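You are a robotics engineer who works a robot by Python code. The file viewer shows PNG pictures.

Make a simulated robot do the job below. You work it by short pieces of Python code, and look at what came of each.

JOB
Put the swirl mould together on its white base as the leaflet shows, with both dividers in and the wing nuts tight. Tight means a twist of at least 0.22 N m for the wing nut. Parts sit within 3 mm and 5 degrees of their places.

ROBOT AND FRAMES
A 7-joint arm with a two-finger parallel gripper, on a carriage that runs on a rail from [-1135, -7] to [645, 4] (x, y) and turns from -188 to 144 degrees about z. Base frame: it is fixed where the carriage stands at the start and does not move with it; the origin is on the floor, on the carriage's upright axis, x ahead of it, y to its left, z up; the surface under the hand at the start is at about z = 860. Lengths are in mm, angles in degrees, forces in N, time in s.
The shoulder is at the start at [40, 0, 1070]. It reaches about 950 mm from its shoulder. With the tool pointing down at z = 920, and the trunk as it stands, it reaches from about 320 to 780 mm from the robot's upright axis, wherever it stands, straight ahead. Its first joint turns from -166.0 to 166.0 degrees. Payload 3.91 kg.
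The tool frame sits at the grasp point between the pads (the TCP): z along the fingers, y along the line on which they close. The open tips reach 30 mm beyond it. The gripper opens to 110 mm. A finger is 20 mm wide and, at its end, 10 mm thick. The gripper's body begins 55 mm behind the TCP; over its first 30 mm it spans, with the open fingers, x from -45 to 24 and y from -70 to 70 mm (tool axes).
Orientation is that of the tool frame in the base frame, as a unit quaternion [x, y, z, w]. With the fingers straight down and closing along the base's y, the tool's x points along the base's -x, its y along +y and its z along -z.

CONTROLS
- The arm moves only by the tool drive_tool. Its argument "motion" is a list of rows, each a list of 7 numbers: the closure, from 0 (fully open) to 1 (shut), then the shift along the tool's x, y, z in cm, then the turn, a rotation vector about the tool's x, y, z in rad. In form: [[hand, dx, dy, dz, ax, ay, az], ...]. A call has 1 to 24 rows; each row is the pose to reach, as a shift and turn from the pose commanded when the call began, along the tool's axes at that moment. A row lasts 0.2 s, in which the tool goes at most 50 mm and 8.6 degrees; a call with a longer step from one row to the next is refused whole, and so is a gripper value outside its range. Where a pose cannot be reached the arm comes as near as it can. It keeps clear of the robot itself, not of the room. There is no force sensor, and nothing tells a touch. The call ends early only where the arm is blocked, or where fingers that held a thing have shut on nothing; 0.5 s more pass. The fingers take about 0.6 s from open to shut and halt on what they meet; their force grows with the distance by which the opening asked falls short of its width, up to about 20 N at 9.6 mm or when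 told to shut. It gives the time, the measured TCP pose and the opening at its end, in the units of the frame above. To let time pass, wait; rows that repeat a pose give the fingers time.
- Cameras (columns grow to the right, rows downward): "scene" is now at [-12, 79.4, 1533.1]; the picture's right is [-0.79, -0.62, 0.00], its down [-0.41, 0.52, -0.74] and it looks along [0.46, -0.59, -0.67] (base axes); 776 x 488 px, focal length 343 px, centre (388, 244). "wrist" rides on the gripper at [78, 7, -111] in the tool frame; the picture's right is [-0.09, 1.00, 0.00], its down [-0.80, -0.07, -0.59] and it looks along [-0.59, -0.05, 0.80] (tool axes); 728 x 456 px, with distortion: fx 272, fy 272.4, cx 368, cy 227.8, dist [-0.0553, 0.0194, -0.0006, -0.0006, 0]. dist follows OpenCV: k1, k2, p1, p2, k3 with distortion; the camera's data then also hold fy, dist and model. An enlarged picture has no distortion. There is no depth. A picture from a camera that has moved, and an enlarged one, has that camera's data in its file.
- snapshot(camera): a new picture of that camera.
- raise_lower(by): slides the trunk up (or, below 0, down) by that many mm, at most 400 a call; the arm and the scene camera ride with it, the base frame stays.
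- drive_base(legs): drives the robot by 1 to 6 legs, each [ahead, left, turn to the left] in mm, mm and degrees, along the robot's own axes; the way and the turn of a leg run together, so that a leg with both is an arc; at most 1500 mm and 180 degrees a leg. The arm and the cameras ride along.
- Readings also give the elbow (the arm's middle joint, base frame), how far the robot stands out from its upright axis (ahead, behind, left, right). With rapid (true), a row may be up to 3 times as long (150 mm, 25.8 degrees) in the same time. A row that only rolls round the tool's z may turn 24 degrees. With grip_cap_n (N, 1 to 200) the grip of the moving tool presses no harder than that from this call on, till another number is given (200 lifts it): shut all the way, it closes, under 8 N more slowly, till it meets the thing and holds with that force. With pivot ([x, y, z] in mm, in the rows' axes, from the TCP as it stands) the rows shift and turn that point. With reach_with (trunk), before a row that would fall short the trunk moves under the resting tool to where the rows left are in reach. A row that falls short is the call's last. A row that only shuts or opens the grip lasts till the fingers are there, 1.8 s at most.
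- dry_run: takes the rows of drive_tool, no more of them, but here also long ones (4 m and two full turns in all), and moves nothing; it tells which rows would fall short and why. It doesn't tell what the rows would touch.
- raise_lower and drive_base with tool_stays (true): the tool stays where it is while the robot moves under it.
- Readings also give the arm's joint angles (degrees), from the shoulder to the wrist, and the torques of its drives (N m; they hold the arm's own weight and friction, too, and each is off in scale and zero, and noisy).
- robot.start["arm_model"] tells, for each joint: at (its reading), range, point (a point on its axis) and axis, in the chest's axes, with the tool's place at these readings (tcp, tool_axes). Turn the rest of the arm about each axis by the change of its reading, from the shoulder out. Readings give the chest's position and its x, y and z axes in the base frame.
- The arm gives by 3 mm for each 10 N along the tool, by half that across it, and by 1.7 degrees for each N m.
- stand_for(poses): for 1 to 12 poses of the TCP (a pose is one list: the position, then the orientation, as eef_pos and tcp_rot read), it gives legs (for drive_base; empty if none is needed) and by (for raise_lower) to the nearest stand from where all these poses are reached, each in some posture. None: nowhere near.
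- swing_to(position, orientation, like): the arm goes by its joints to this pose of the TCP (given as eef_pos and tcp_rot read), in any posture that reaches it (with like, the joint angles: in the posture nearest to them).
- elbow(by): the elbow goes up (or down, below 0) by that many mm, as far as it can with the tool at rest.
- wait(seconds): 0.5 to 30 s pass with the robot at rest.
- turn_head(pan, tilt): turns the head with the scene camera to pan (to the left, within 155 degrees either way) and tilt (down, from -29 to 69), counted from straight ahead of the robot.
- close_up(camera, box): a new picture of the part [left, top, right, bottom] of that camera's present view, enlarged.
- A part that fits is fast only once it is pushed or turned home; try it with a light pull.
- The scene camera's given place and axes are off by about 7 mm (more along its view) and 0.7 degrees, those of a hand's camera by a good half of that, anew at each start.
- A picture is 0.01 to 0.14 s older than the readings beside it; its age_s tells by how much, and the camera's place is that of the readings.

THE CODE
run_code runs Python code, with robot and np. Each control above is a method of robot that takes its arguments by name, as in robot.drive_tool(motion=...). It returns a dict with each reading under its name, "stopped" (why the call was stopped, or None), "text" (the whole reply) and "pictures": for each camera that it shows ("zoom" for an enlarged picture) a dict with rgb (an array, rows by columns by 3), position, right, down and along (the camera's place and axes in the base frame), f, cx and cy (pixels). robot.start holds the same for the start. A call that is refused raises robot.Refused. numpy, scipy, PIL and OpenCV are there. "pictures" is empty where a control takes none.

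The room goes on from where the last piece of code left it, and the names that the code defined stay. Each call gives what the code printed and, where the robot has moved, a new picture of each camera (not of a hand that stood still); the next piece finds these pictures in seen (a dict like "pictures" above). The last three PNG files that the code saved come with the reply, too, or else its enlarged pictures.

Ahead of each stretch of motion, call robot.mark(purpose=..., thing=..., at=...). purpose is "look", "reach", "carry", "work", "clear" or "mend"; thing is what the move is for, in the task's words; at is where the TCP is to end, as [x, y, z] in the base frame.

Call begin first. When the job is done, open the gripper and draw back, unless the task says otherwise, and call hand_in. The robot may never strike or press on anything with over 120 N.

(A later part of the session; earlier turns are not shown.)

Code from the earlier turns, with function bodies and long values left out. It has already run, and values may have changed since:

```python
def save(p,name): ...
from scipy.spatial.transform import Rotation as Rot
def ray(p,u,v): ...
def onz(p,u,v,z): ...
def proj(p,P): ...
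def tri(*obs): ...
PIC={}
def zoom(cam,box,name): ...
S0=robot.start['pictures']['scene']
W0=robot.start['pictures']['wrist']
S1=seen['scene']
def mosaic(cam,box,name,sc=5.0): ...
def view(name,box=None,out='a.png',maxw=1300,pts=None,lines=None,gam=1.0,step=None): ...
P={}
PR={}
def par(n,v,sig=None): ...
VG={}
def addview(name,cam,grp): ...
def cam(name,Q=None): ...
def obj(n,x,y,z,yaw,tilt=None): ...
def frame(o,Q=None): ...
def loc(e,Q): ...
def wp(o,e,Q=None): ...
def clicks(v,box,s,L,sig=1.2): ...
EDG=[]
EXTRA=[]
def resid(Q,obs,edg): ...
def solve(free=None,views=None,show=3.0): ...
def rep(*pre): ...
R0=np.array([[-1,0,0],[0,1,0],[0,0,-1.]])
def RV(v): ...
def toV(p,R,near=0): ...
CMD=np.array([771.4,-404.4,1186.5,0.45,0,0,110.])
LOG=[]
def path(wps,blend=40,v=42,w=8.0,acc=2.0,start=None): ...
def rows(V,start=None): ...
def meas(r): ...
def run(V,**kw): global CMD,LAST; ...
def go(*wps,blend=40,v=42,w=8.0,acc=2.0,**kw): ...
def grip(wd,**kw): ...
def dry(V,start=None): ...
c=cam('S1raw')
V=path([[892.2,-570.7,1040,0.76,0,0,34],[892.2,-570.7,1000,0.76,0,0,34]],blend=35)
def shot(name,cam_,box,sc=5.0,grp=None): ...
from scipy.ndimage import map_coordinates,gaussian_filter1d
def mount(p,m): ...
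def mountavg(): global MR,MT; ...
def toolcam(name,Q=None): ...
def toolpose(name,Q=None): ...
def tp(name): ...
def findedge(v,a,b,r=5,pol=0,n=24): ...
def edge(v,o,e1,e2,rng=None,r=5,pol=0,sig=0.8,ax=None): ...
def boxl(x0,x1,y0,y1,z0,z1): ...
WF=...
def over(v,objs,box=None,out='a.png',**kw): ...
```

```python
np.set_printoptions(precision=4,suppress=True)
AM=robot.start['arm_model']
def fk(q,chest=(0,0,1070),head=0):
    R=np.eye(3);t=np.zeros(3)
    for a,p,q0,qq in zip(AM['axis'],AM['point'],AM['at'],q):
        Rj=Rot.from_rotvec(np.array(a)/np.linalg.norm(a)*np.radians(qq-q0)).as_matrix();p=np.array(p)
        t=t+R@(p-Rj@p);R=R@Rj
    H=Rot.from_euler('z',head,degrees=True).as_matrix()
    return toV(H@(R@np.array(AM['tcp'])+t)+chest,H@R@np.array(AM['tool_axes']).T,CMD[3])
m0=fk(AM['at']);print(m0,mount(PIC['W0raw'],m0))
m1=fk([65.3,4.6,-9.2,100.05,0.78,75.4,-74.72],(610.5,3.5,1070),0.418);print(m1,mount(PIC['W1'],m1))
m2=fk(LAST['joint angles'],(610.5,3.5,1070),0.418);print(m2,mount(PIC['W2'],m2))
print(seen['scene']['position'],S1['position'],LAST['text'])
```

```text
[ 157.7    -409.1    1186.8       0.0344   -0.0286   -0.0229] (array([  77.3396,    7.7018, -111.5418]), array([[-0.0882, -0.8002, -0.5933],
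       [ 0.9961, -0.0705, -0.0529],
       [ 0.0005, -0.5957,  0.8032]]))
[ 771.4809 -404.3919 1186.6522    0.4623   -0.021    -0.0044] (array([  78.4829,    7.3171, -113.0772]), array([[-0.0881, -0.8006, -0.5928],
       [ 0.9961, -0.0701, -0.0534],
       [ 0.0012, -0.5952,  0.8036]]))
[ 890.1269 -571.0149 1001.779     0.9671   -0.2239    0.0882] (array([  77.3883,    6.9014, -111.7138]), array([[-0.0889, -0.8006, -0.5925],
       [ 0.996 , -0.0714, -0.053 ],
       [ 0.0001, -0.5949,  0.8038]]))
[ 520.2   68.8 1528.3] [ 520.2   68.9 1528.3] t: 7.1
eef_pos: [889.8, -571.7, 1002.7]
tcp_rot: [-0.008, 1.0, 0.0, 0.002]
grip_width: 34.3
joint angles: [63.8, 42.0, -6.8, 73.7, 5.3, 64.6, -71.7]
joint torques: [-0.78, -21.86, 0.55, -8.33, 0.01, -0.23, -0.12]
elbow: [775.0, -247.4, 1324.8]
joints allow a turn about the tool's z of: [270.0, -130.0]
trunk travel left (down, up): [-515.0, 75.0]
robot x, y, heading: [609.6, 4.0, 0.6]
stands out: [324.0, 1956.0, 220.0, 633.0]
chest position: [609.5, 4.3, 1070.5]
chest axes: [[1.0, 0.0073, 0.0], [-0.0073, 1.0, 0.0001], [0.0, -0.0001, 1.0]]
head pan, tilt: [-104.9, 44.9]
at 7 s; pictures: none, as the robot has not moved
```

```python
np.set_printoptions(precision=2,suppress=True)
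MT=np.array([77.6,7.3,-111.6]);MR=Rot.from_matrix([mount(PIC['W0raw'],m0)[1],mount(PIC['W1'],m1)[1],mount(PIC['W2'],m2)[1]]).mean().as_matrix()
for n,v,s in [('FX',9.5,0.7),('FZ',30,0.4),('FY',0.3,0.5),('KX',20,10),('KZ',-65,15),('K1',28,10),('K2',50,10)]: par(n,v,s)
TOBS=[('W2','FX,-17.05-FY,FZ',692.2,584.8),('W2','FX,17.05+FY,FZ',878.0,568.9)]
for e,(X,Y) in {'FX,-55-FY,FZ':(545,134),'-FX,-55-FY,FZ':(579,235),'FX,55+FY,FZ':(1282,73),'-FX,55+FY,FZ':(1266,183),'KX,-K2,KZ':(264,585),'KX,-K1,KZ':(544,570),'KX,K1,KZ':(1259,526),'KX,K2,KZ':(1570,508)}.items(): TOBS.append(('Wf110',e,(X+.5)/.7624,(Y+.5)/.7624))
def toolres(Q):
    C={v:toolcam(v,Q) for v in {o[0] for o in TOBS}}
    return np.concatenate([(proj(C[v],loc(e,Q))[0]-[u,w])/1.5 for v,e,u,w in TOBS])
EXTRA[:]=[toolres]
for n in P:
    if n[0]=='g' and '.r' in n: PR[n]=(0,0.06)
def addview(name,cam,grp):
    PIC[name]['cam']=cam; VG[name]=grp
    if f'{grp}.t0' not in P:
        for i in range(3): par(f'{grp}.t{i}',0,0.7 if cam=='wrist' else 1.0); par(f'{grp}.r{i}',0,0.06)
for g in ['gS0','gW0']:
    for i in range(3): PR[f'{g}.t{i}']=(0,1.5);PR[f'{g}.r{i}']=(0,0.12)
solve();print(toolres(P));rep('wrist','scene','gW1','gW2','dims','sA','base');tp('W2')
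k=toolcam('W2')
for X,Y in [(1100,354),(1187,366),(133,424),(37,455),(1045,170)]:
    o,d=ray(k,580+X/2.9545,520+Y/2.9545);print('finger step at x=9',o+d*(9-o[0])/d[0])
```

```text
rms 0.68
  big ('S1', 'e1', '-EL/2,ET/2,EH')  [-1.1  3.4]
[ 0.71  0.12 -0.01  0.59 -0.18 -0.47 -0.3   0.43 -0.45 -0.11  0.17 -0.35
 -0.21  0.9   0.26 -0.72  0.3   0.2  -0.25 -0.36]
wrist.t0=-2.40(0.27) wrist.r0=0.18(0.10) wrist.t1=-3.58(0.38) wrist.r1=0.07(0.09) wrist.t2=-1.69(0.83) wrist.r2=0.16(0.05)
scene.t0=2.98(1.60) scene.r0=0.08(0.10) scene.t1=-1.16(1.73) scene.r1=0.30(0.10) scene.t2=9.87(1.80) scene.r2=0.38(0.09)
gW1.t0=0.03(0.48) gW1.r0=-0.01(0.05) gW1.t1=0.29(0.47) gW1.r1=0.04(0.05) gW1.t2=0.53(0.49) gW1.r2=0.03(0.05)
gW2.t0=0.20(0.51) gW2.r0=0.00(0.06) gW2.t1=-0.10(0.47) gW2.r1=0.01(0.05) gW2.t2=-0.34(0.53) gW2.r2=0.03(0.05)
TZ=861.16(1.55) MZ=867.10(1.19) BZ=885.22(1.26) SL=320.73(0.80) ST=11.71(0.14) SH=84.03(0.38) DO=127.02(0.35) DI=114.14(0.33) DD=4.82(0.17) VL=237.02(0.60) VT=3.45(0.12) VH=84.19(0.37) EL=84.60(0.30) ET=11.20(0.19) EH=74.59(0.36) E1=10.90(0.25) E2=15.67(0.26) ED=4.22(0.23) BL=358.74(0.94) BW=138.11(0.55) GL=322.44(0.83) GI=37.43(0.24) GO=50.77(0.24) GD=10.19(0.64) SX=144.69(0.43) SZ=99.58(0.48) CL=115.50(0.31) CW=25.99(0.27) CT=11.76(0.20) NH=11.56(1.15) ML=399.07(1.08) MW=298.25(0.78) FX=9.52(0.10) FZ=29.96(0.40) FY=0.70(0.25) KX=25.86(1.68) KZ=-65.94(1.47) K1=24.02(0.73) K2=43.84(1.33)
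sA.x=892.20(0.84) sA.y=-573.86(0.64) sA.a=0.75(0.09) sA.rx=-0.30(0.20) sA.ry=0.16(0.11)
base.x=460.03(0.85) base.y=-369.14(0.71) base.a=4.21(0.10)
tool by vision [ 890.03 -571.13 1002.07    0.93   -0.2     0.15] vis-cmd [-2.17 -0.43  2.07  0.17 -0.2   0.15] vis-meas [ 0.23  0.57 -0.63  0.01  0.03  0.15]
finger step at x=9 [ 9.   27.38  3.96]
finger step at x=9 [ 9.   31.8   2.04]
finger step at x=9 [  9.   -27.29   4.48]
finger step at x=9 [  9.  -32.4   2. ]
finger step at x=9 [ 9.   27.71 26.02]
at 7 s; pictures: none, as the robot has not moved
```

```python
go([893.6,-573.7,985,0.65,0.1,0,34],[893.6,-573.7,943.5,0.65,0.1,0,34],blend=15,v=30)
grip(0)
def FK(): 
    m=fk(LAST['joint angles'],CH,HD);print('fk',m.round(2),'fk-cmd',(m-CMD[:6]).round(2));return m
CH=np.array([610.5,3.5,1070]);HD=0.418
FK()
shot('W3','wrist',[120,0,720,290],3);view('W3')
```

```text
t=8.5 rows=4 cmd [ 893.6  -573.7   943.5     0.65    0.1     0.     34.  ] meas-cmd [-1.4  -2.    2.1   0.27 -0.33 -0.  ] grip 34.3 
   q [64.0, 46.3, -6.3, 75.3, 5.6, 58.7, -71.8] tau [-0.69, -22.48, 0.39, -8.27, -0.02, -0.16, -0.09] chest [609.5, 4.4, 1070.5]
t=9.0 rows=1 cmd [ 893.6  -573.7   943.5     0.65    0.1     0.      0.  ] meas-cmd [-0.9  -1.9   3.2  -0.08  0.13  0.23] grip 11.7 
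   q [63.7, 46.4, -6.6, 75.0, 5.4, 59.1, -71.3] tau [-0.09, -21.93, 0.2, -8.36, -0.09, -0.23, -0.12] chest [609.5, 4.5, 1070.5]
fk [ 892.82 -574.79  946.17    0.65    0.21    0.13] fk-cmd [-0.78 -1.09  2.67  0.    0.11  0.13]
a.png box [0, 0, 1879, 906] scale 0.6919
at 9 s; pictures: scene, wrist, a.png
```

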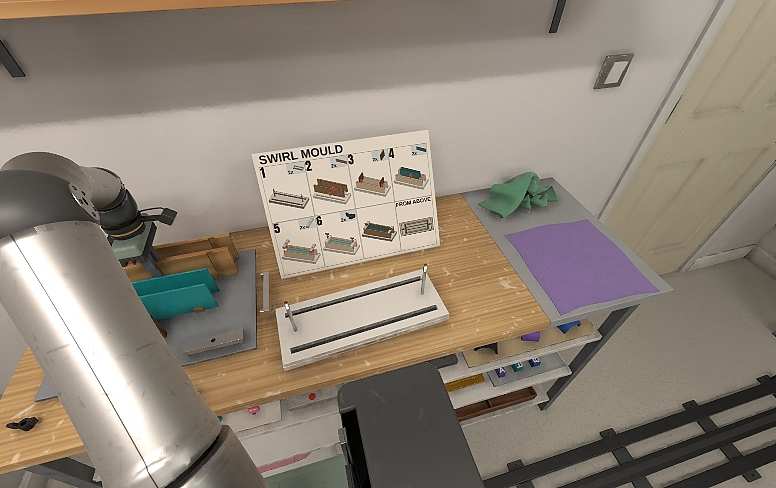

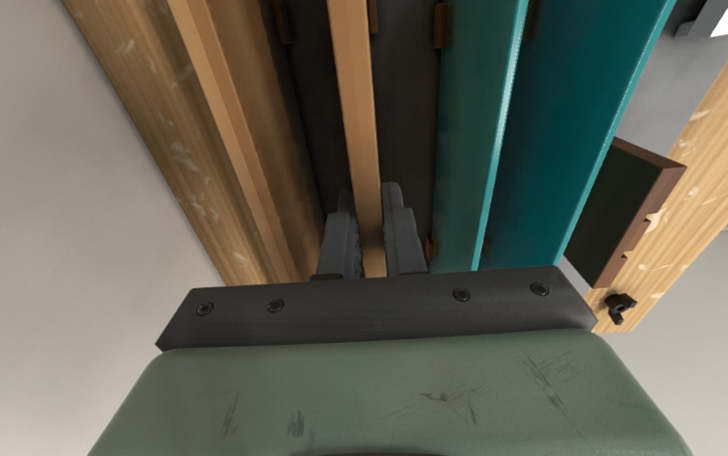

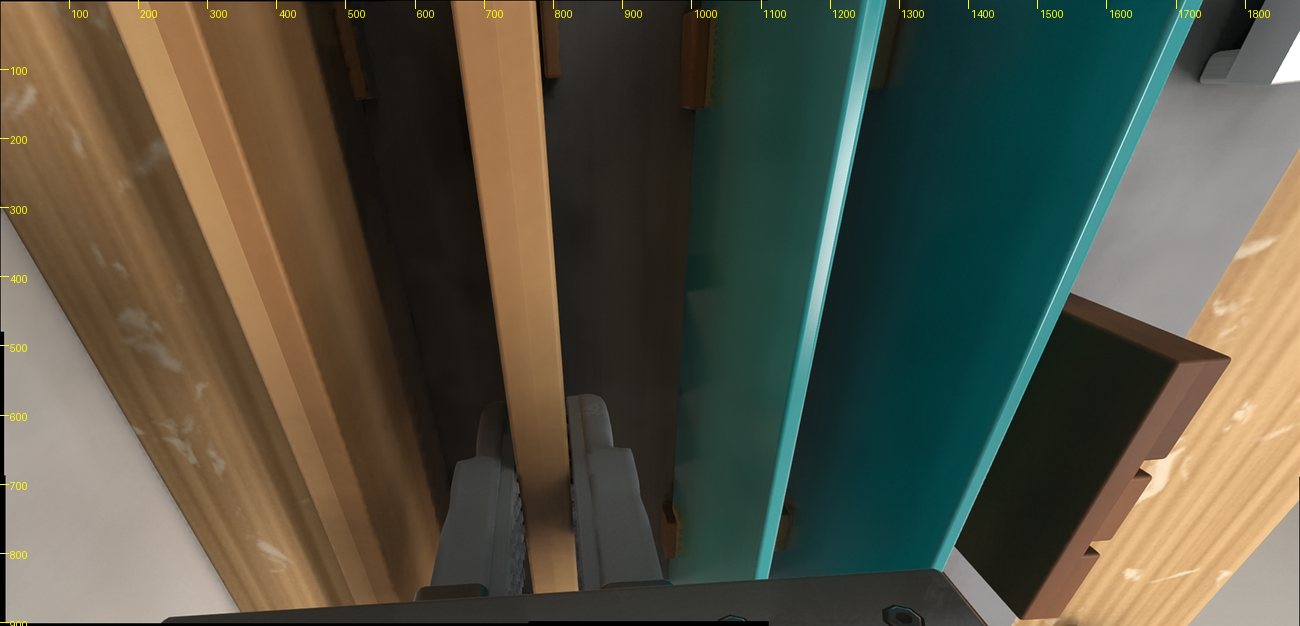

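```python
clicks('W3',[0,0],0.6919,dict(e1={'-EL/2,-ET/2,EH':(1177,361),'-EL/2,ET/2,EH':(1231,358),'EL/2,-ET/2,EH':(1021,619)}),sig=1.5)
solve(['gW3'],['W3'])
for s in '-+': edge('W3','dB',f'-100,{s}VT/2,VH',f'VL/2,{s}VT/2,VH',(20,800),r=5,ax=1)
edge('W3','sB','-100,-ST/2,SH','SL/2,-ST/2,SH',(20,800),r=6,ax=1)
edge('W3','dA','-100,VT/2,VH','VL/2,VT/2,VH',(20,800),r=5,ax=1)
solve(['gW3'],['W3']);m=tp('W3')
def inhand(o,m):
    R,t=frame(o);Rt=RV(m);return Rt.T@R,Rt.T@(t-m[:3])
GR,Gt=inhand('sA',m);print(Gt,Rot.from_matrix(R0@GR).as_euler('ZYX',degrees=True))
g=wp('base','0,-(GI+GO)/2,0');print(g)
robot.mark(purpose='carry',thing='first long side',at=[463,-413,954])
go([893,-574,1065,0.7,0,0,0],[700,-440,1065,3,0,0,0],[g[0],g[1],1025,4.2,0,0,0],[g[0],g[1],973,4.2,0,0,0],blend=[35,100,40])
FK()
```

```text
rms 0.6
W3 dB -100,-VT/2,VH VL/2,-VT/2,VH inl 0.62 off [-0.1 -0.8]
W3 dB -100,+VT/2,VH VL/2,+VT/2,VH inl 1.0 off [-1.8 -1.3]
W3 sB -100,-ST/2,SH SL/2,-ST/2,SH inl 1.0 off [4.8 2.4]
W3 dA -100,VT/2,VH VL/2,VT/2,VH inl 0.88 off [-5.1 -4.5]
rms 1.41
tool by vision [ 892.82 -574.62  946.08    0.57    0.23    0.2 ] vis-cmd [-0.78 -0.92  2.58 -0.08  0.13  0.2 ] vis-meas [ 0.12  0.98 -0.62  0.    0.   -0.03]
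[ 0.3   0.5  78.98] [ 0.17 -0.07 -0.5 ]
[ 463.27 -413.12  885.22]
t=13.0 rows=17 cmd [ 463.27 -413.12  973.      4.2     0.      0.      0.  ] meas-cmd [ 0.73  1.02 -0.5   0.27 -0.01  0.23] grip 11.7 
   q [98.6, 23.0, -19.1, 113.7, 10.3, 45.0, -127.6] tau [-1.01, -15.71, -0.03, -7.71, -0.04, -0.11, -0.06] chest [609.5, 4.4, 1070.5]
fk [ 464.02 -411.74  972.16    4.4     0.03    0.12] fk-cmd [ 0.74  1.38 -0.84  0.2   0.03  0.12]
at 13 s; pictures: scene, wrist
```

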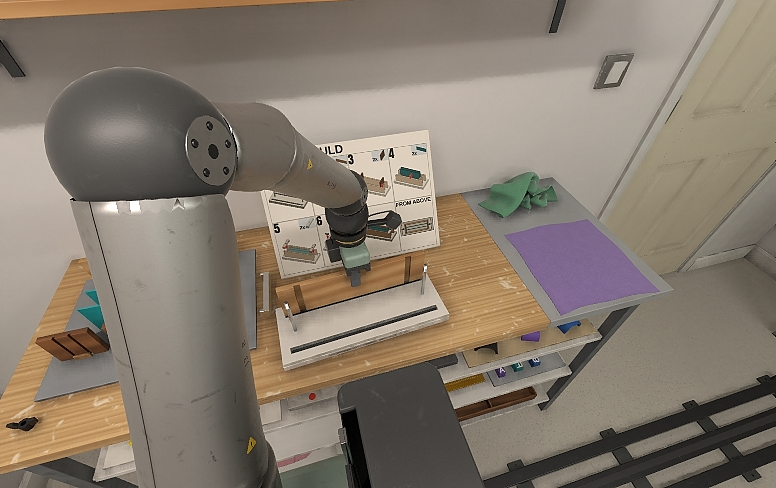

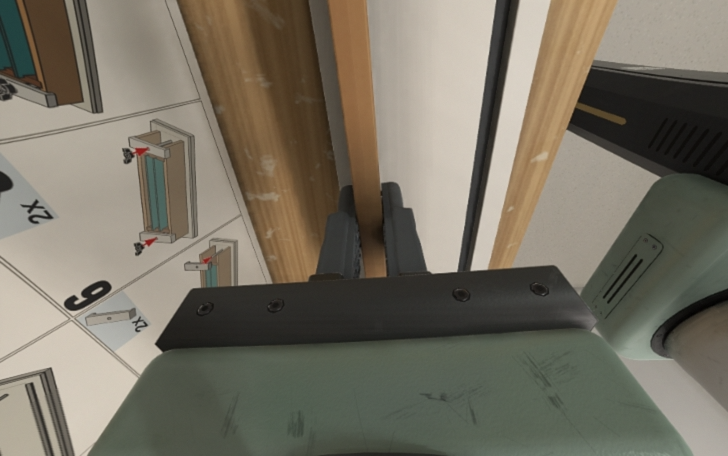

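```python
shot('W4','wrist',[230,0,600,290],4);shot('S4','scene',[268,240,458,375],6,grp='gS1')
def held(n,m,GR,Gt,tilt=1.0):
    R=RV(m)@GR;t=RV(m)@Gt+m[:3];e=Rot.from_matrix(R).as_euler('ZYX',degrees=True)
    obj(n,t[0],t[1],t[2],e[0],tilt);par(n+'.ry',e[1],tilt);par(n+'.rx',e[2],tilt)
held('s4',FK(),GR,Gt)
over('W4',['base','s4'],out='a.png');over('S4',['base','s4'],out='b.png');view('S4',None,'c.png')
```

```text
fk [ 464.02 -411.74  972.16    4.4     0.03    0.12] fk-cmd [ 0.74  1.38 -0.84  0.2   0.03  0.12]
a.png box [0, 0, 1557, 1204] scale 0.8306
b.png box [0, 0, 1145, 812] scale 1.1354
c.png box [0, 0, 1145, 812] scale 1.1354
at 13 s; pictures: a.png, b.png, c.png
```

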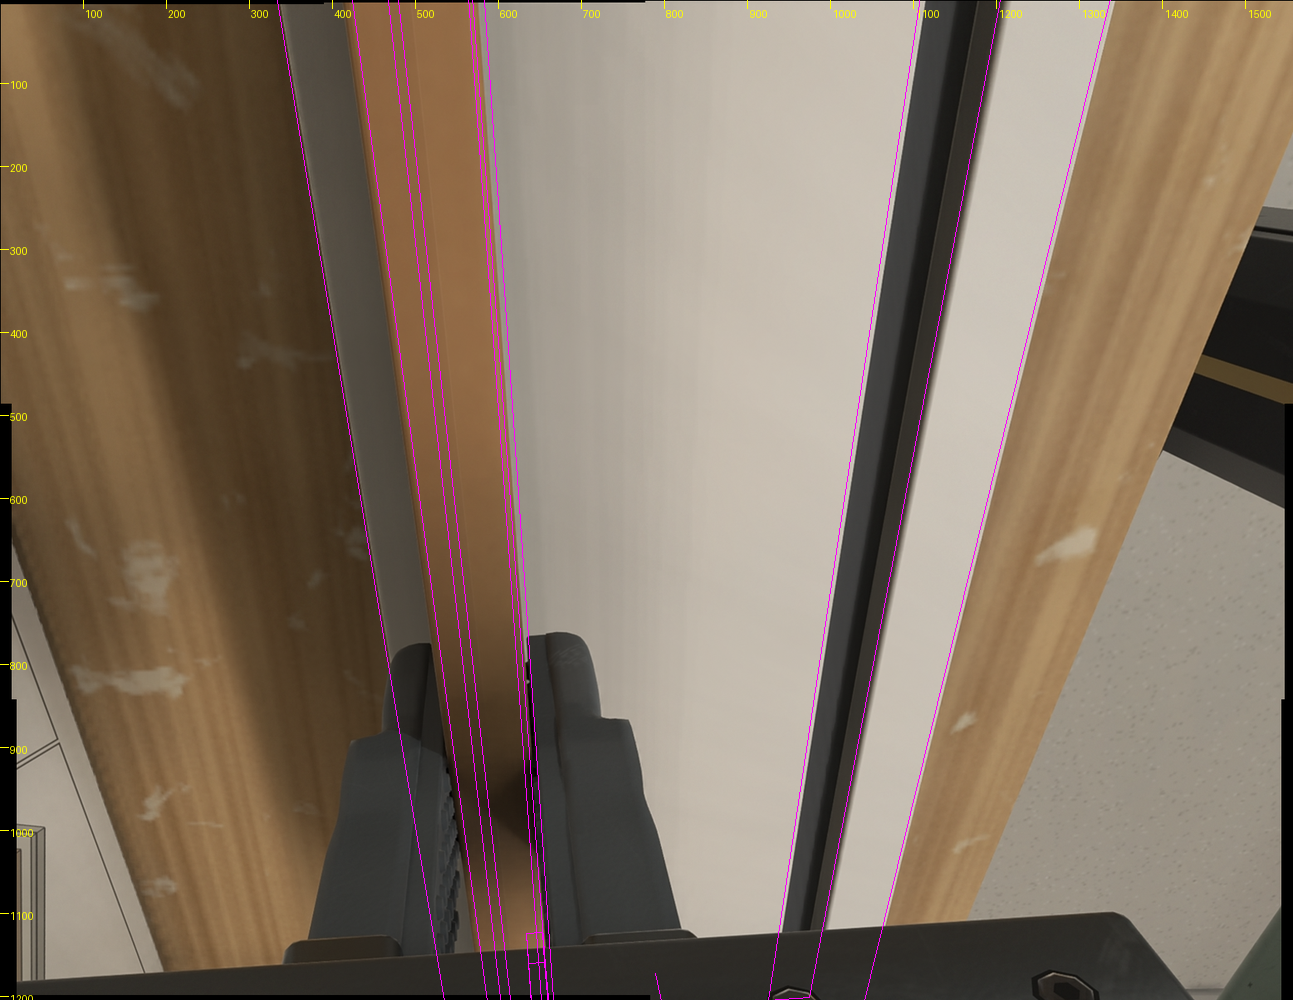

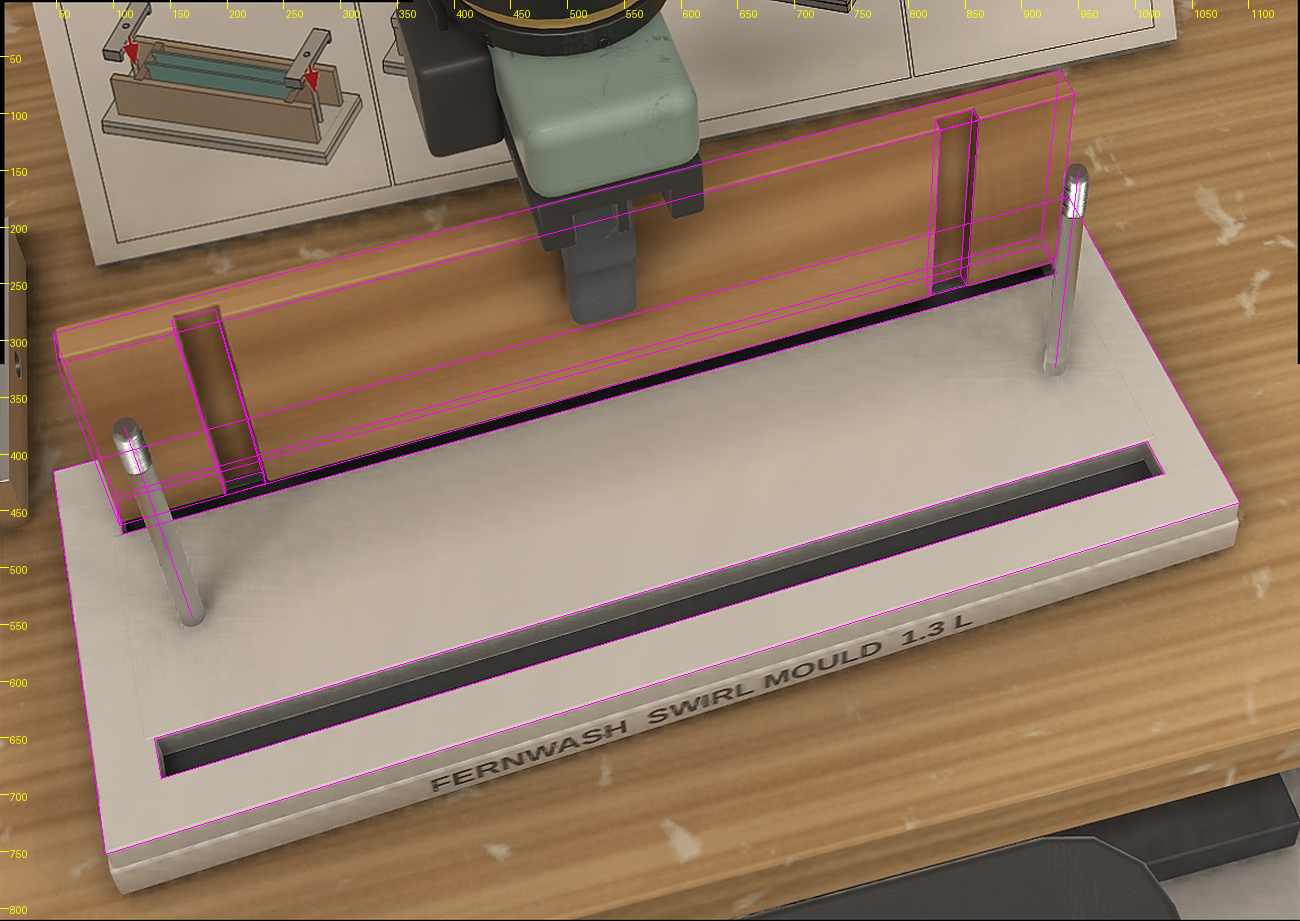

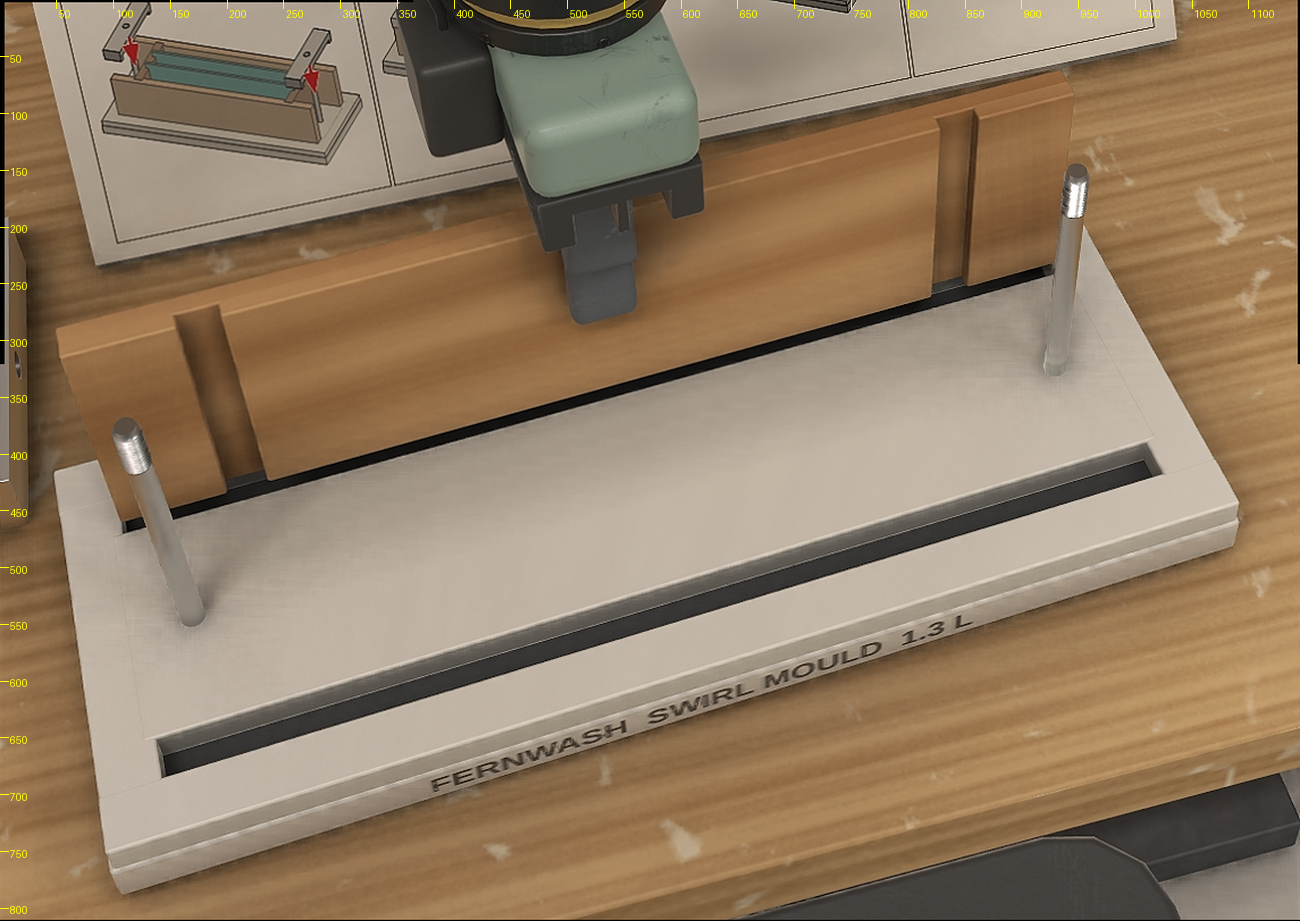

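```python
def base_edges_w(v,rg=(30,1080),r=9,which=('-BW/2','GI','GO','BW/2')):
    for y in which: edge(v,'base',f'-110,{y},0',f'160,{y},0',rg if y!='-BW/2' else (rg[0],750),r=r,ax=1,sig=1.2)
base_edges_w('W4')
edge('W4','s4','-100,-ST/2,SH','100,-ST/2,SH',(30,750),r=10,ax=1);edge('W4','s4','-100,ST/2,SH','100,ST/2,SH',(30,750),r=10,ax=1)
for e in [('-110,ST/2,0','110,ST/2,0'),('SL/2,ST/2,0','SL/2,ST/2,SH'),('-SL/2,ST/2,45','-SL/2,ST/2,SH'),('30,-ST/2,SH','SL/2,-ST/2,SH'),('-50,-ST/2,SH','-110,-ST/2,SH'),('-DO,ST/2,0','-DO,ST/2,SH'),('DO,ST/2,0','DO,ST/2,SH'),('DI,ST/2,0','DI,ST/2,SH'),('-DI,ST/2,0','-DI,ST/2,SH')]: edge('S4','s4',*e,r=3,sig=0.6)
for e in [('-150,-GI,0','140,-GI,0'),('-150,GO,0','150,GO,0'),('BL/2,-BW/2,0','BL/2,BW/2,0'),('-BL/2,-50,0','-BL/2,BW/2,0')]: edge('S4','base',*e,r=3,sig=0.6)
HELD=[]
def heldres(Q):
    out=[]
    for v,o,h in HELD:
        Rt,t=toolpose(v,Q);R,p=frame(o,Q);n=R[:,1]
        out+=[(t-p)@n/0.25,np.degrees(Rt[:,0]@n)/0.12,np.degrees(Rt[:,2]@n)/0.15]
    return np.array(out)
HELD.append(('W4','s4',0));EXTRA[:]=[toolres,heldres]
solve();rep('wrist','gW4','dims','base','s4');m=tp('W4');print(heldres(P))
def rel(o,e='0,0,0',b='base'):
    Rb,tb=frame(b);R,t=frame(o);x=Rb.T@(wp(o,e)-tb);a=Rot.from_matrix(Rb.T@R).as_euler('ZYX',degrees=True);print(o,'in',b,x.round(2),'ypr',a.round(2));return x,a
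rel('s4');GR,Gt=inhand('s4',m);print(Gt)
over('W4',['base','s4'],out='a.png')
```

```text
W4 base -110,-BW/2,0 160,-BW/2,0 inl 1.0 off [-2.  -1.9]
W4 base -110,GI,0 160,GI,0 inl 1.0 off [-6.2 -3.3]
W4 base -110,GO,0 160,GO,0 inl 0.96 off [-6.  -3.2]
W4 base -110,BW/2,0 160,BW/2,0 inl 1.0 off [-5.7 -2.8]
W4 s4 -100,-ST/2,SH 100,-ST/2,SH inl 0.75 off [8.8 6.9]
W4 s4 -100,ST/2,SH 100,ST/2,SH inl 1.0 off [8.2 6.7]
S4 s4 -110,ST/2,0 110,ST/2,0 inl 1.0 off [-0.6  1.2]
S4 s4 SL/2,ST/2,0 SL/2,ST/2,SH inl 1.0 off [1.8 2.9]
S4 s4 -SL/2,ST/2,45 -SL/2,ST/2,SH inl 0.83 off [ 0.6 -0.1]
S4 s4 30,-ST/2,SH SL/2,-ST/2,SH inl 1.0 off [2.3 3.2]
S4 s4 -50,-ST/2,SH -110,-ST/2,SH inl 1.0 off [-1.4 -0.9]
S4 s4 -DO,ST/2,0 -DO,ST/2,SH inl 1.0 off [0.6 0.2]
S4 s4 DO,ST/2,0 DO,ST/2,SH inl 0.71 off [2.7 2.8]
S4 s4 DI,ST/2,0 DI,ST/2,SH inl 1.0 off [2.2 3.1]
S4 s4 -DI,ST/2,0 -DI,ST/2,SH inl 1.0 off [-0.4 -0.9]
S4 base -150,-GI,0 140,-GI,0 inl 1.0 off [0.2 0.3]
S4 base -150,GO,0 150,GO,0 inl 1.0 off [-0.  -0.1]
S4 base BL/2,-BW/2,0 BL/2,BW/2,0 inl 1.0 off [0. 0.]
S4 base -BL/2,-50,0 -BL/2,BW/2,0 inl 1.0 off [1.6 1.3]
rms 0.69
  big ('S1', 'e1', '-EL/2,ET/2,EH')  [-1.   3.5]
wrist.t0=-2.35(0.23) wrist.r0=0.18(0.07) wrist.t1=-3.55(0.33) wrist.r1=0.06(0.07) wrist.t2=-1.74(0.83) wrist.r2=0.16(0.04)
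gW4.t0=-0.24(0.50) gW4.r0=-0.01(0.06) gW4.t1=-0.20(0.64) gW4.r1=-0.01(0.05) gW4.t2=0.31(0.59) gW4.r2=-0.00(0.05)
TZ=861.84(1.32) MZ=867.59(1.04) BZ=885.73(1.06) SL=320.31(0.62) ST=11.70(0.09) SH=84.05(0.28) DO=126.78(0.26) DI=113.79(0.24) DD=4.84(0.16) VL=236.55(0.51) VT=3.52(0.08) VH=84.35(0.32) EL=84.49(0.26) ET=11.19(0.16) EH=74.34(0.32) E1=10.90(0.25) E2=15.67(0.26) ED=4.20(0.23) BL=358.24(0.71) BW=138.00(0.40) GL=322.25(0.70) GI=37.52(0.14) GO=50.78(0.15) GD=9.95(0.59) SX=144.61(0.37) SZ=99.57(0.45) CL=115.41(0.29) CW=25.97(0.27) CT=11.75(0.20) NH=11.27(1.02) ML=398.61(0.97) MW=298.04(0.69) FX=9.52(0.10) FZ=29.96(0.40) FY=0.72(0.24) KX=25.57(1.44) KZ=-65.75(1.31) K1=24.15(0.63) K2=44.07(1.14)
base.x=460.05(0.77) base.y=-369.01(0.50) base.a=4.20(0.07)
s4.x=463.08(0.75) s4.y=-411.27(0.52) s4.a=4.44(0.08) s4.z=893.41(1.13) s4.rx=0.24(0.13) s4.ry=-0.14(0.10)
tool by vision [ 465.01 -411.38  971.96    4.45    0.1     0.28] vis-cmd [ 1.74  1.74 -1.04  0.25  0.1   0.28] vis-meas [ 1.01  0.72 -0.54 -0.02  0.11  0.05]
[ 0.26 -0.02  0.27]
s4 in base [ -0.08 -42.36   7.69] ypr [ 0.25 -0.14  0.24]
[ 1.78 -0.12 78.55]
a.png box [0, 0, 1557, 1204] scale 0.8306
at 13 s; pictures: a.png
```

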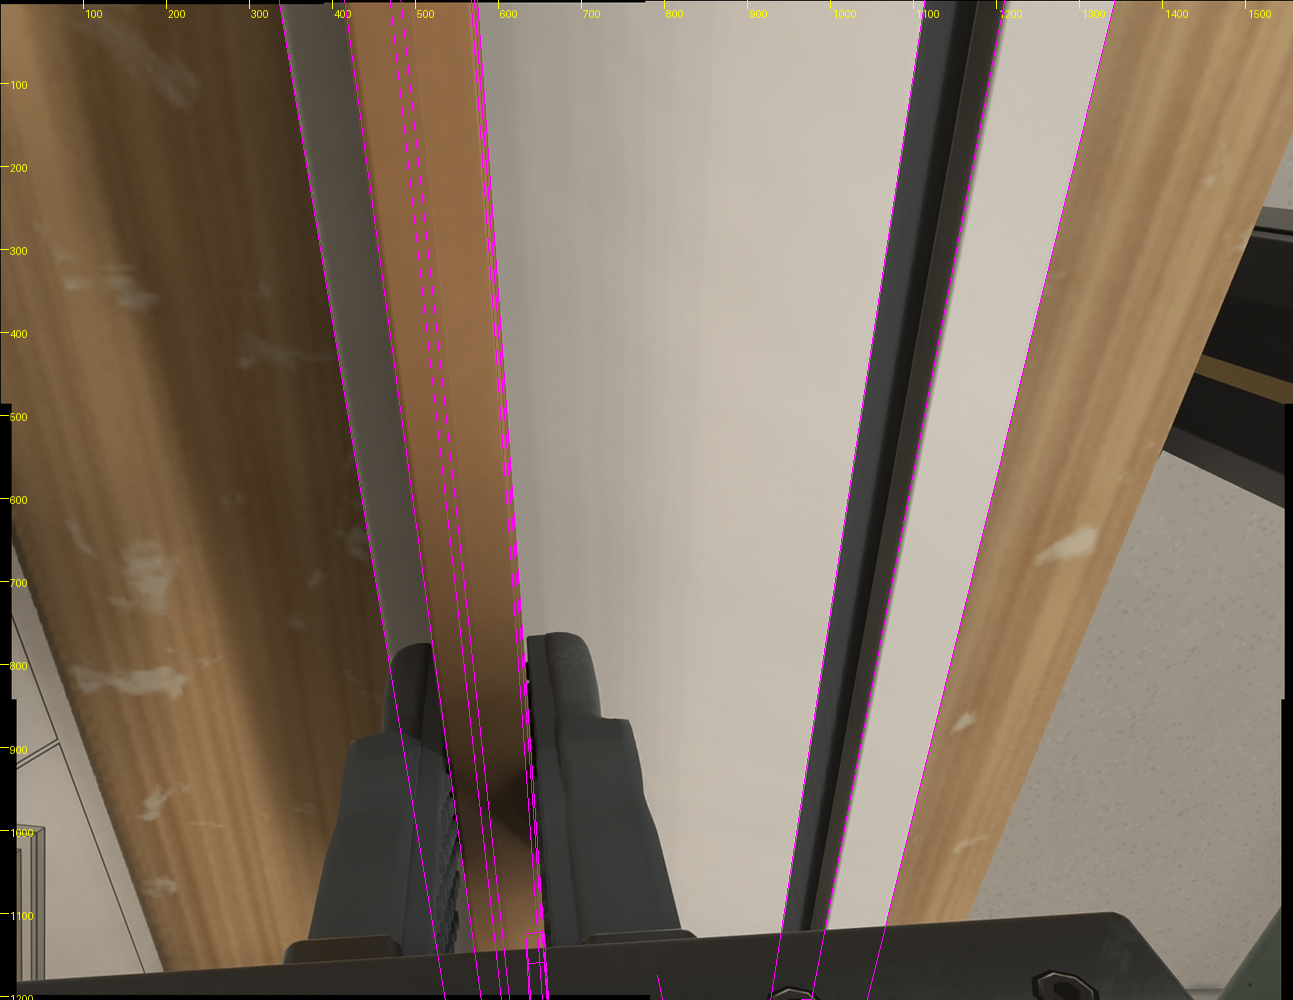

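```python
def nudge(dx=0,dy=0,dz=0,da=0,dp=0,dr=0,wd=None):
    q=CMD.copy();q[:3]+=frame('base')[0]@[dx,dy,dz];q[3:6]+=[da,dp,dr]
    if wd is not None:q[6]=wd
    return q
go(nudge(0.05,-1.8,-5.5,-0.25),v=10);FK()
def meas_side(n,sgn=1,flip=False):
    w,s,o=f'W{n}',f'S{n}',f's{n}'
    shot(w,'wrist',[230,0,600,290],4);shot(s,'scene',[268,240,458,375],6,grp='gS1')
    held(o,FK(),GR,Gt)
    base_edges_w(w);solve(['g'+w],[w]);held(o,toV(*toolpose(w)[::-1],CMD[3]),GR,Gt)
    edge(w,o,'-100,-ST/2,SH','100,-ST/2,SH',(30,750),r=6,ax=1);edge(w,o,'-100,ST/2,SH','100,ST/2,SH',(30,750),r=6,ax=1)
    for e in [('-110,ST/2,0','110,ST/2,0'),('SL/2,ST/2,12','SL/2,ST/2,SH'),('-SL/2,ST/2,55','-SL/2,ST/2,SH'),('30,-ST/2,SH','SL/2,-ST/2,SH'),('-50,-ST/2,SH','-110,-ST/2,SH'),('-DO,ST/2,12','-DO,ST/2,SH'),('DO,ST/2,12','DO,ST/2,SH'),('DI,ST/2,12','DI,ST/2,SH'),('-DI,ST/2,12','-DI,ST/2,SH')]: edge(s,o,*e,r=4,sig=0.6)
    HELD.append((w,o,0));solve(['g'+w,o],[w,s]);tp(w);return rel(o)
meas_side(5);view('S5',None,'a.png')
```

```text
t=13.9 rows=3 cmd [ 463.45 -414.91  967.5     3.95    0.      0.      0.  ] meas-cmd [ 0.95  1.31  0.7  -0.05 -0.01  0.23] grip 11.7 
   q [98.6, 23.8, -19.0, 113.4, 10.7, 44.6, -127.3] tau [-0.67, -15.46, -0.02, -7.96, -0.02, -0.1, -0.06] chest [609.5, 4.3, 1070.5]
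fk [ 464.19 -414.55  967.38    3.94   -0.01    0.15] fk-cmd [ 0.74  0.36 -0.12 -0.01 -0.01  0.15]
fk [ 464.19 -414.55  967.38    3.94   -0.01    0.15] fk-cmd [ 0.74  0.36 -0.12 -0.01 -0.01  0.15]
W5 base -110,-BW/2,0 160,-BW/2,0 inl 1.0 off [-2.6 -1.9]
W5 base -110,GI,0 160,GI,0 inl 1.0 off [-2.  -1.4]
W5 base -110,GO,0 160,GO,0 inl 0.92 off [-2.4 -1.5]
W5 base -110,BW/2,0 160,BW/2,0 inl 1.0 off [-1.6 -1.2]
rms 0.16
W5 s5 -100,-ST/2,SH 100,-ST/2,SH inl 0.75 off [ 0.2 -0.2]
W5 s5 -100,ST/2,SH 100,ST/2,SH inl 1.0 off [-0.2 -0.5]
S5 s5 -110,ST/2,0 110,ST/2,0 inl 1.0 off [ 0.1 -0.3]
S5 s5 SL/2,ST/2,12 SL/2,ST/2,SH inl 0.96 off [-4.  -3.9]
S5 s5 -SL/2,ST/2,55 -SL/2,ST/2,SH inl 1.0 off [-3.5 -3.9]
S5 s5 30,-ST/2,SH SL/2,-ST/2,SH inl 0.88 off [-0.8 -0.7]
S5 s5 -50,-ST/2,SH -110,-ST/2,SH inl 0.83 off [0.4 0.1]
S5 s5 -DO,ST/2,12 -DO,ST/2,SH inl 1.0 off [-3.4 -3.8]
S5 s5 DO,ST/2,12 DO,ST/2,SH inl 1.0 off [-3.8 -4. ]
S5 s5 DI,ST/2,12 DI,ST/2,SH inl 1.0 off [-4. -4.]
S5 s5 -DI,ST/2,12 -DI,ST/2,SH inl 1.0 off [-4. -4.]
rms 0.38
tool by vision [ 462.67 -414.13  967.42    3.92   -0.04    0.39] vis-cmd [-0.78  0.78 -0.08 -0.03 -0.04  0.39] vis-meas [-1.73 -0.53 -0.78  0.02 -0.03  0.16]
s5 in base [ -1.03 -44.81   2.93] ypr [-0.24 -0.27  0.29]
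a.png box [0, 0, 1145, 812] scale 1.1354
at 14 s; pictures: scene, wrist, a.png
```

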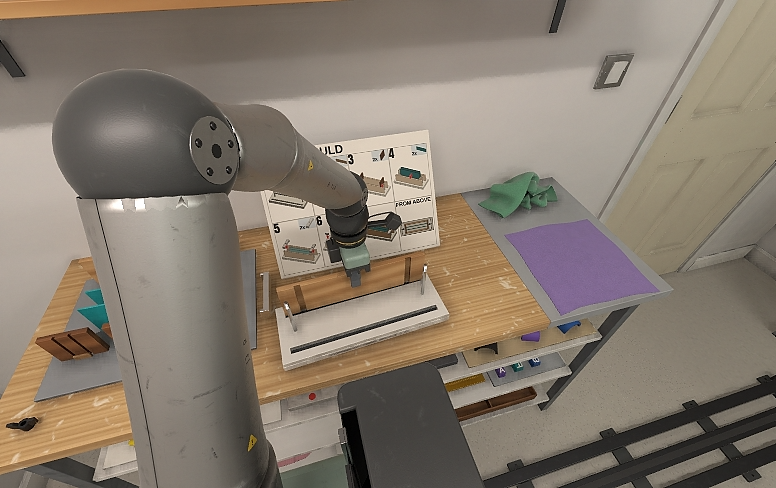

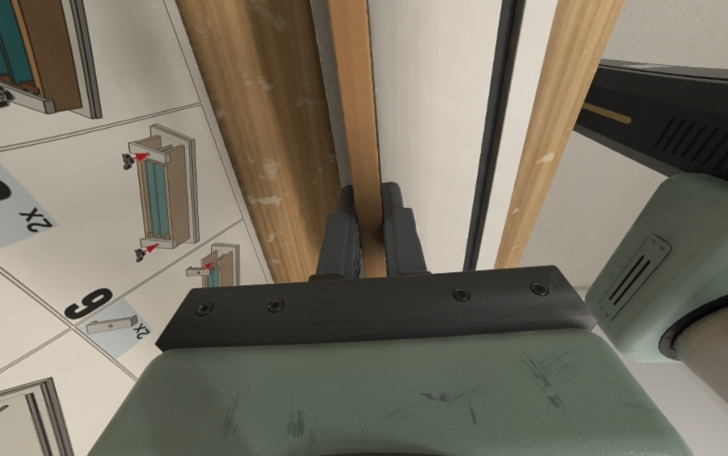

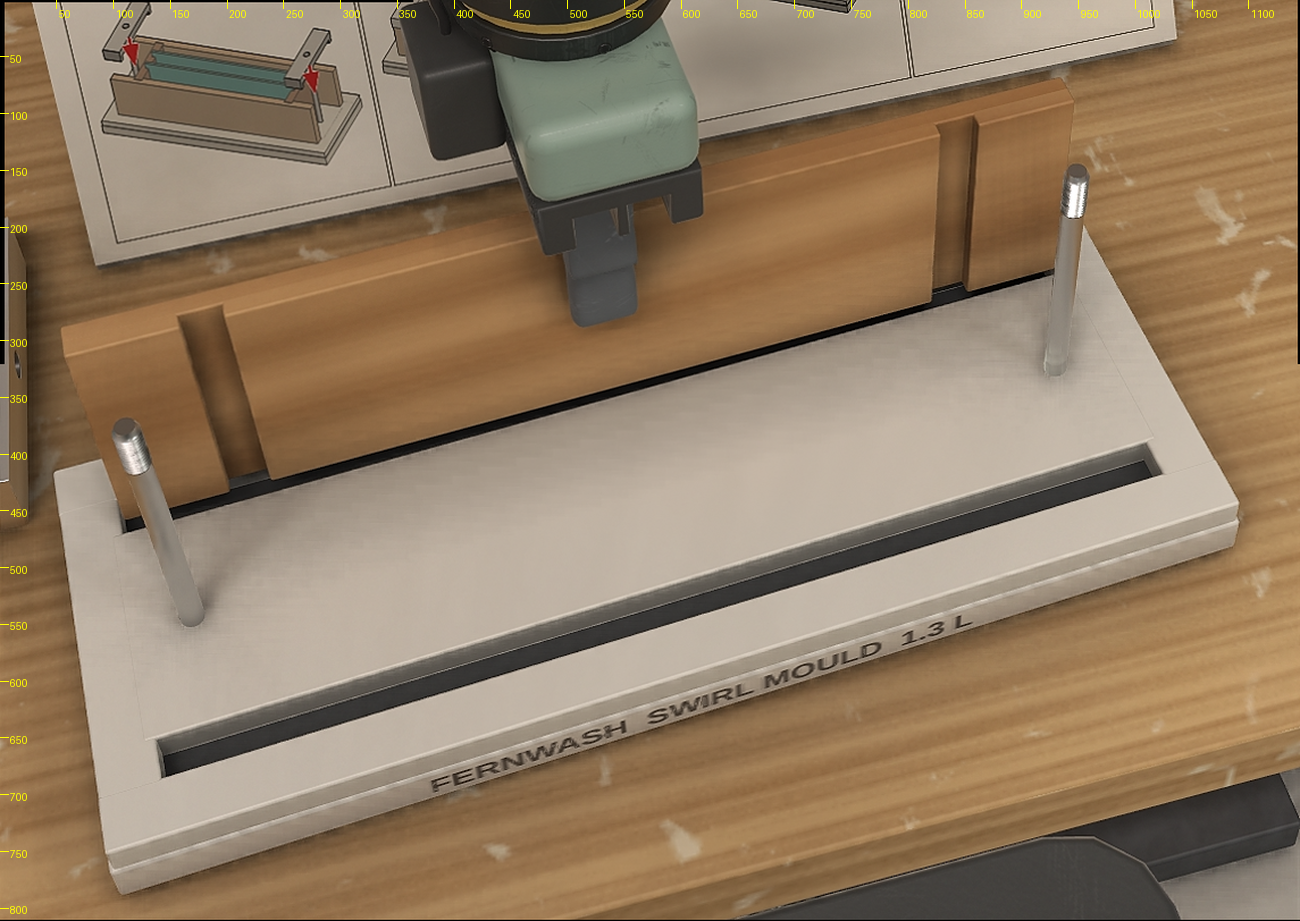

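```python
def refit(views,r=3):
    for v,o,e1,e2,pts,s in list(EDG):
        if v in views:
            a,b=proj(cam(v),[wp(o,e1),wp(o,e2)]);d=(b-a)/np.linalg.norm(b-a)
            A,B=[a+d*((q-a)@d) for q in pts]
            p2,q,off=findedge(v,A,B,r)
            i=[k for k,x in enumerate(EDG) if x[:4]==(v,o,e1,e2)][0];EDG[i]=(v,o,e1,e2,p2,s)
refit(['S5']);solve(['gW5','s5'],['W5','S5']);tp('W5');rel('s5');rel('s5','SL/2,0,0');rel('s5','-SL/2,0,0')
print(PIC['S5']['position'],PIC['S4']['position'],PIC['S5']['along']-PIC['S4']['along'])
def shot(name,cam_,box,sc=5.0,grp=None):
    p=mosaic(cam_,box,name,sc);addview(name,cam_,grp or 'g'+name);p['cmd']=CMD.copy();p['meas']=meas(LAST)
    if cam_=='wrist':
        f=fk(LAST['joint angles'],CH,HD);Rt=np.stack([p['right'],p['down'],p['along']],1)@MR.T
        p['position0']=p['position'];p['position']=0.2*p['position']+0.8*(0.75*f[:3]+0.25*p['meas'][:3]+Rt@MT)
    return p
```

```text
rms 0.45
tool by vision [ 462.68 -414.02  967.37    3.91   -0.04    0.36] vis-cmd [-0.77  0.89 -0.13 -0.04 -0.04  0.36] vis-meas [-1.72 -0.42 -0.83  0.01 -0.04  0.13]
s5 in base [ -0.79 -44.68   3.06] ypr [-0.27 -0.23  0.31]
s5 in base [159.36 -45.43   3.7 ] ypr [-0.27 -0.23  0.31]
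s5 in base [-160.94  -43.93    2.42] ypr [-0.27 -0.23  0.31]
[ 520.1   68.8 1528.3] [ 520.2   68.9 1528.3] [ 0.  0. -0.]
at 14 s; pictures: none, as the robot has not moved
```

```python
a=nudge(0.7,0.5,-1,0.26,0.1);b=nudge(0.7,0.5,-2,0.26,0.1);c=nudge(0.7,0.5,-4,0.26,0.1);d=nudge(0.7,0.5,-7,0.26,0.1)
run([a,b,c,d]);f=FK()
if f[2]-CMD[2]<1.6:
    go(nudge(0,0,-6.8),v=5);FK()
shot('S6','scene',[268,240,458,375],6,grp='gS1');view('S6')
```

```text
t=14.8 rows=4 cmd [ 464.11 -414.36  960.5     4.21    0.1     0.      0.  ] meas-cmd [ 0.39  0.96  2.6  -0.08  0.12  0.35] grip 11.7 
   q [98.6, 24.2, -18.9, 113.7, 10.6, 44.0, -127.4] tau [-1.13, -14.34, 0.11, -8.02, 0.06, -0.34, -0.13] chest [609.6, 4.5, 1070.5]
fk [ 464.46 -413.64  962.79    4.17    0.13    0.35] fk-cmd [ 0.35  0.72  2.29 -0.04  0.03  0.35]
a.png box [0, 0, 1145, 812] scale 1.1354
at 15 s; pictures: scene, wrist, a.png
```

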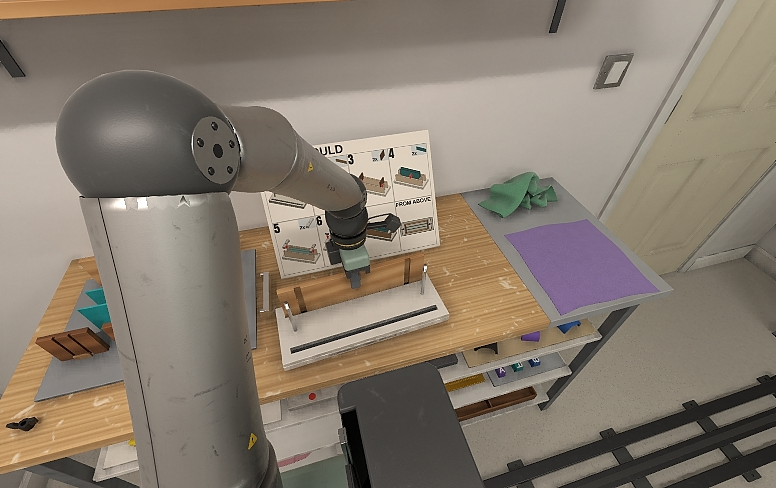

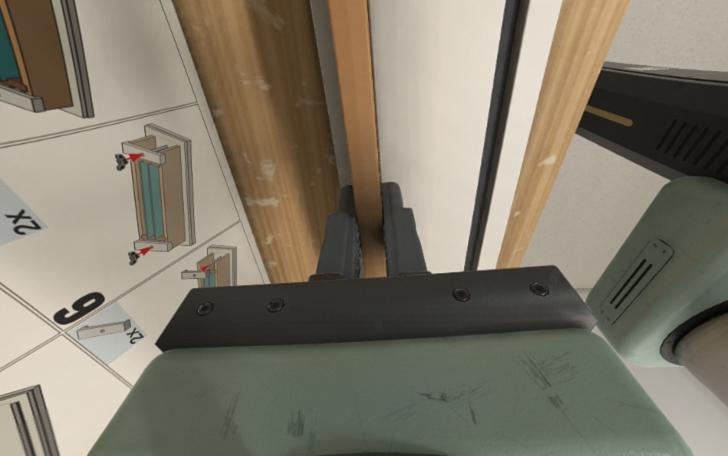

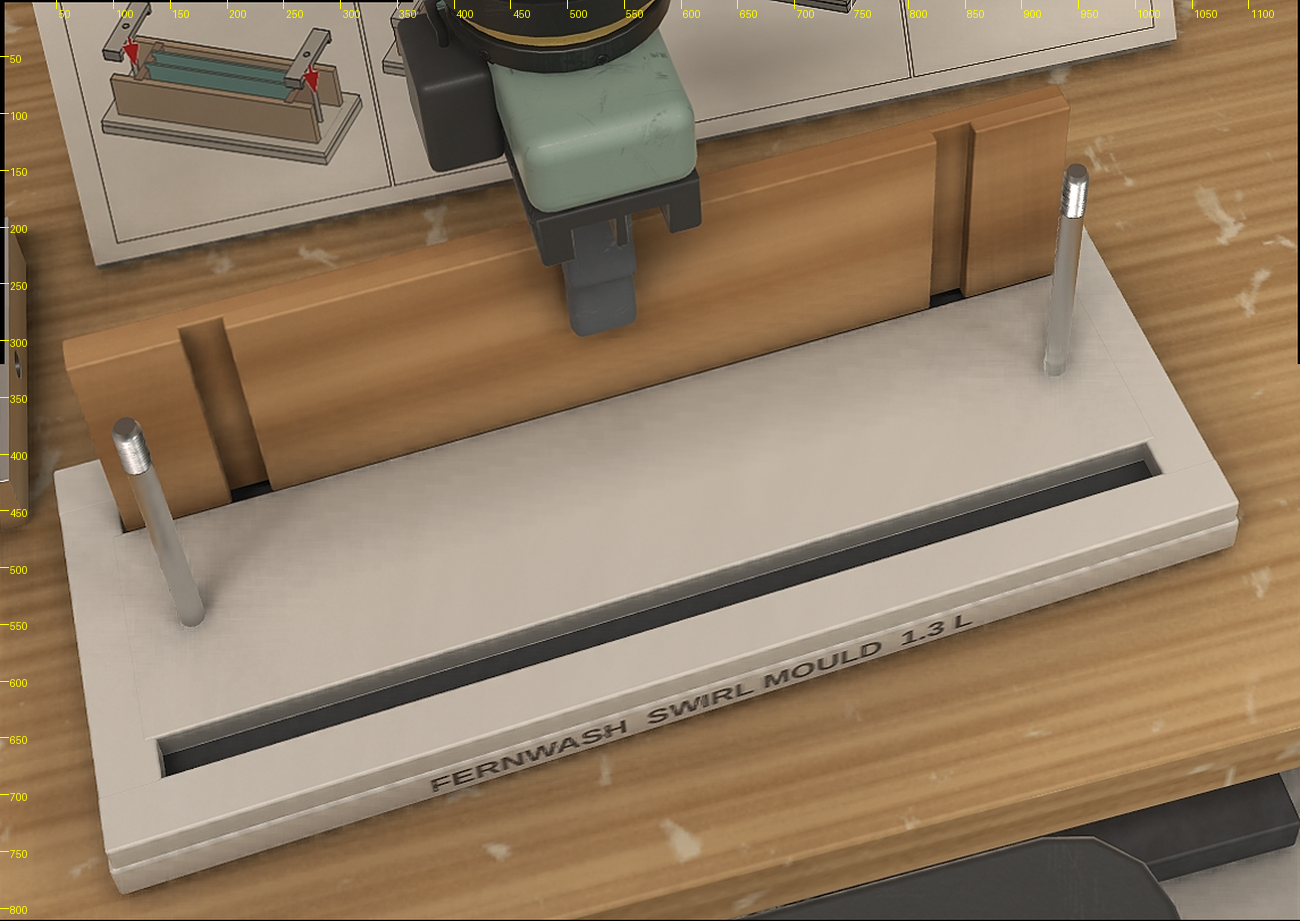

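```python
go(nudge(0,0,-9.5),v=5);FK()
shot('S6','scene',[268,240,458,375],6,grp='gS1');view('S6')
```

```text
t=15.8 rows=4 cmd [ 464.11 -414.36  951.      4.21    0.1     0.      0.  ] meas-cmd [-0.11  0.16  2.9   0.03 -0.34  0.22] grip 11.7 
   q [99.1, 25.2, -18.4, 113.8, 11.4, 43.1, -128.1] tau [-1.02, -11.74, 1.15, -7.16, 0.29, -1.31, -0.14] chest [609.6, 4.9, 1070.5]
fk [ 464.96 -414.67  954.16    4.23   -0.22    0.32] fk-cmd [ 0.84 -0.31  3.16  0.02 -0.32  0.32]
a.png box [0, 0, 1145, 812] scale 1.1354
at 16 s; pictures: scene, wrist, a.png
```

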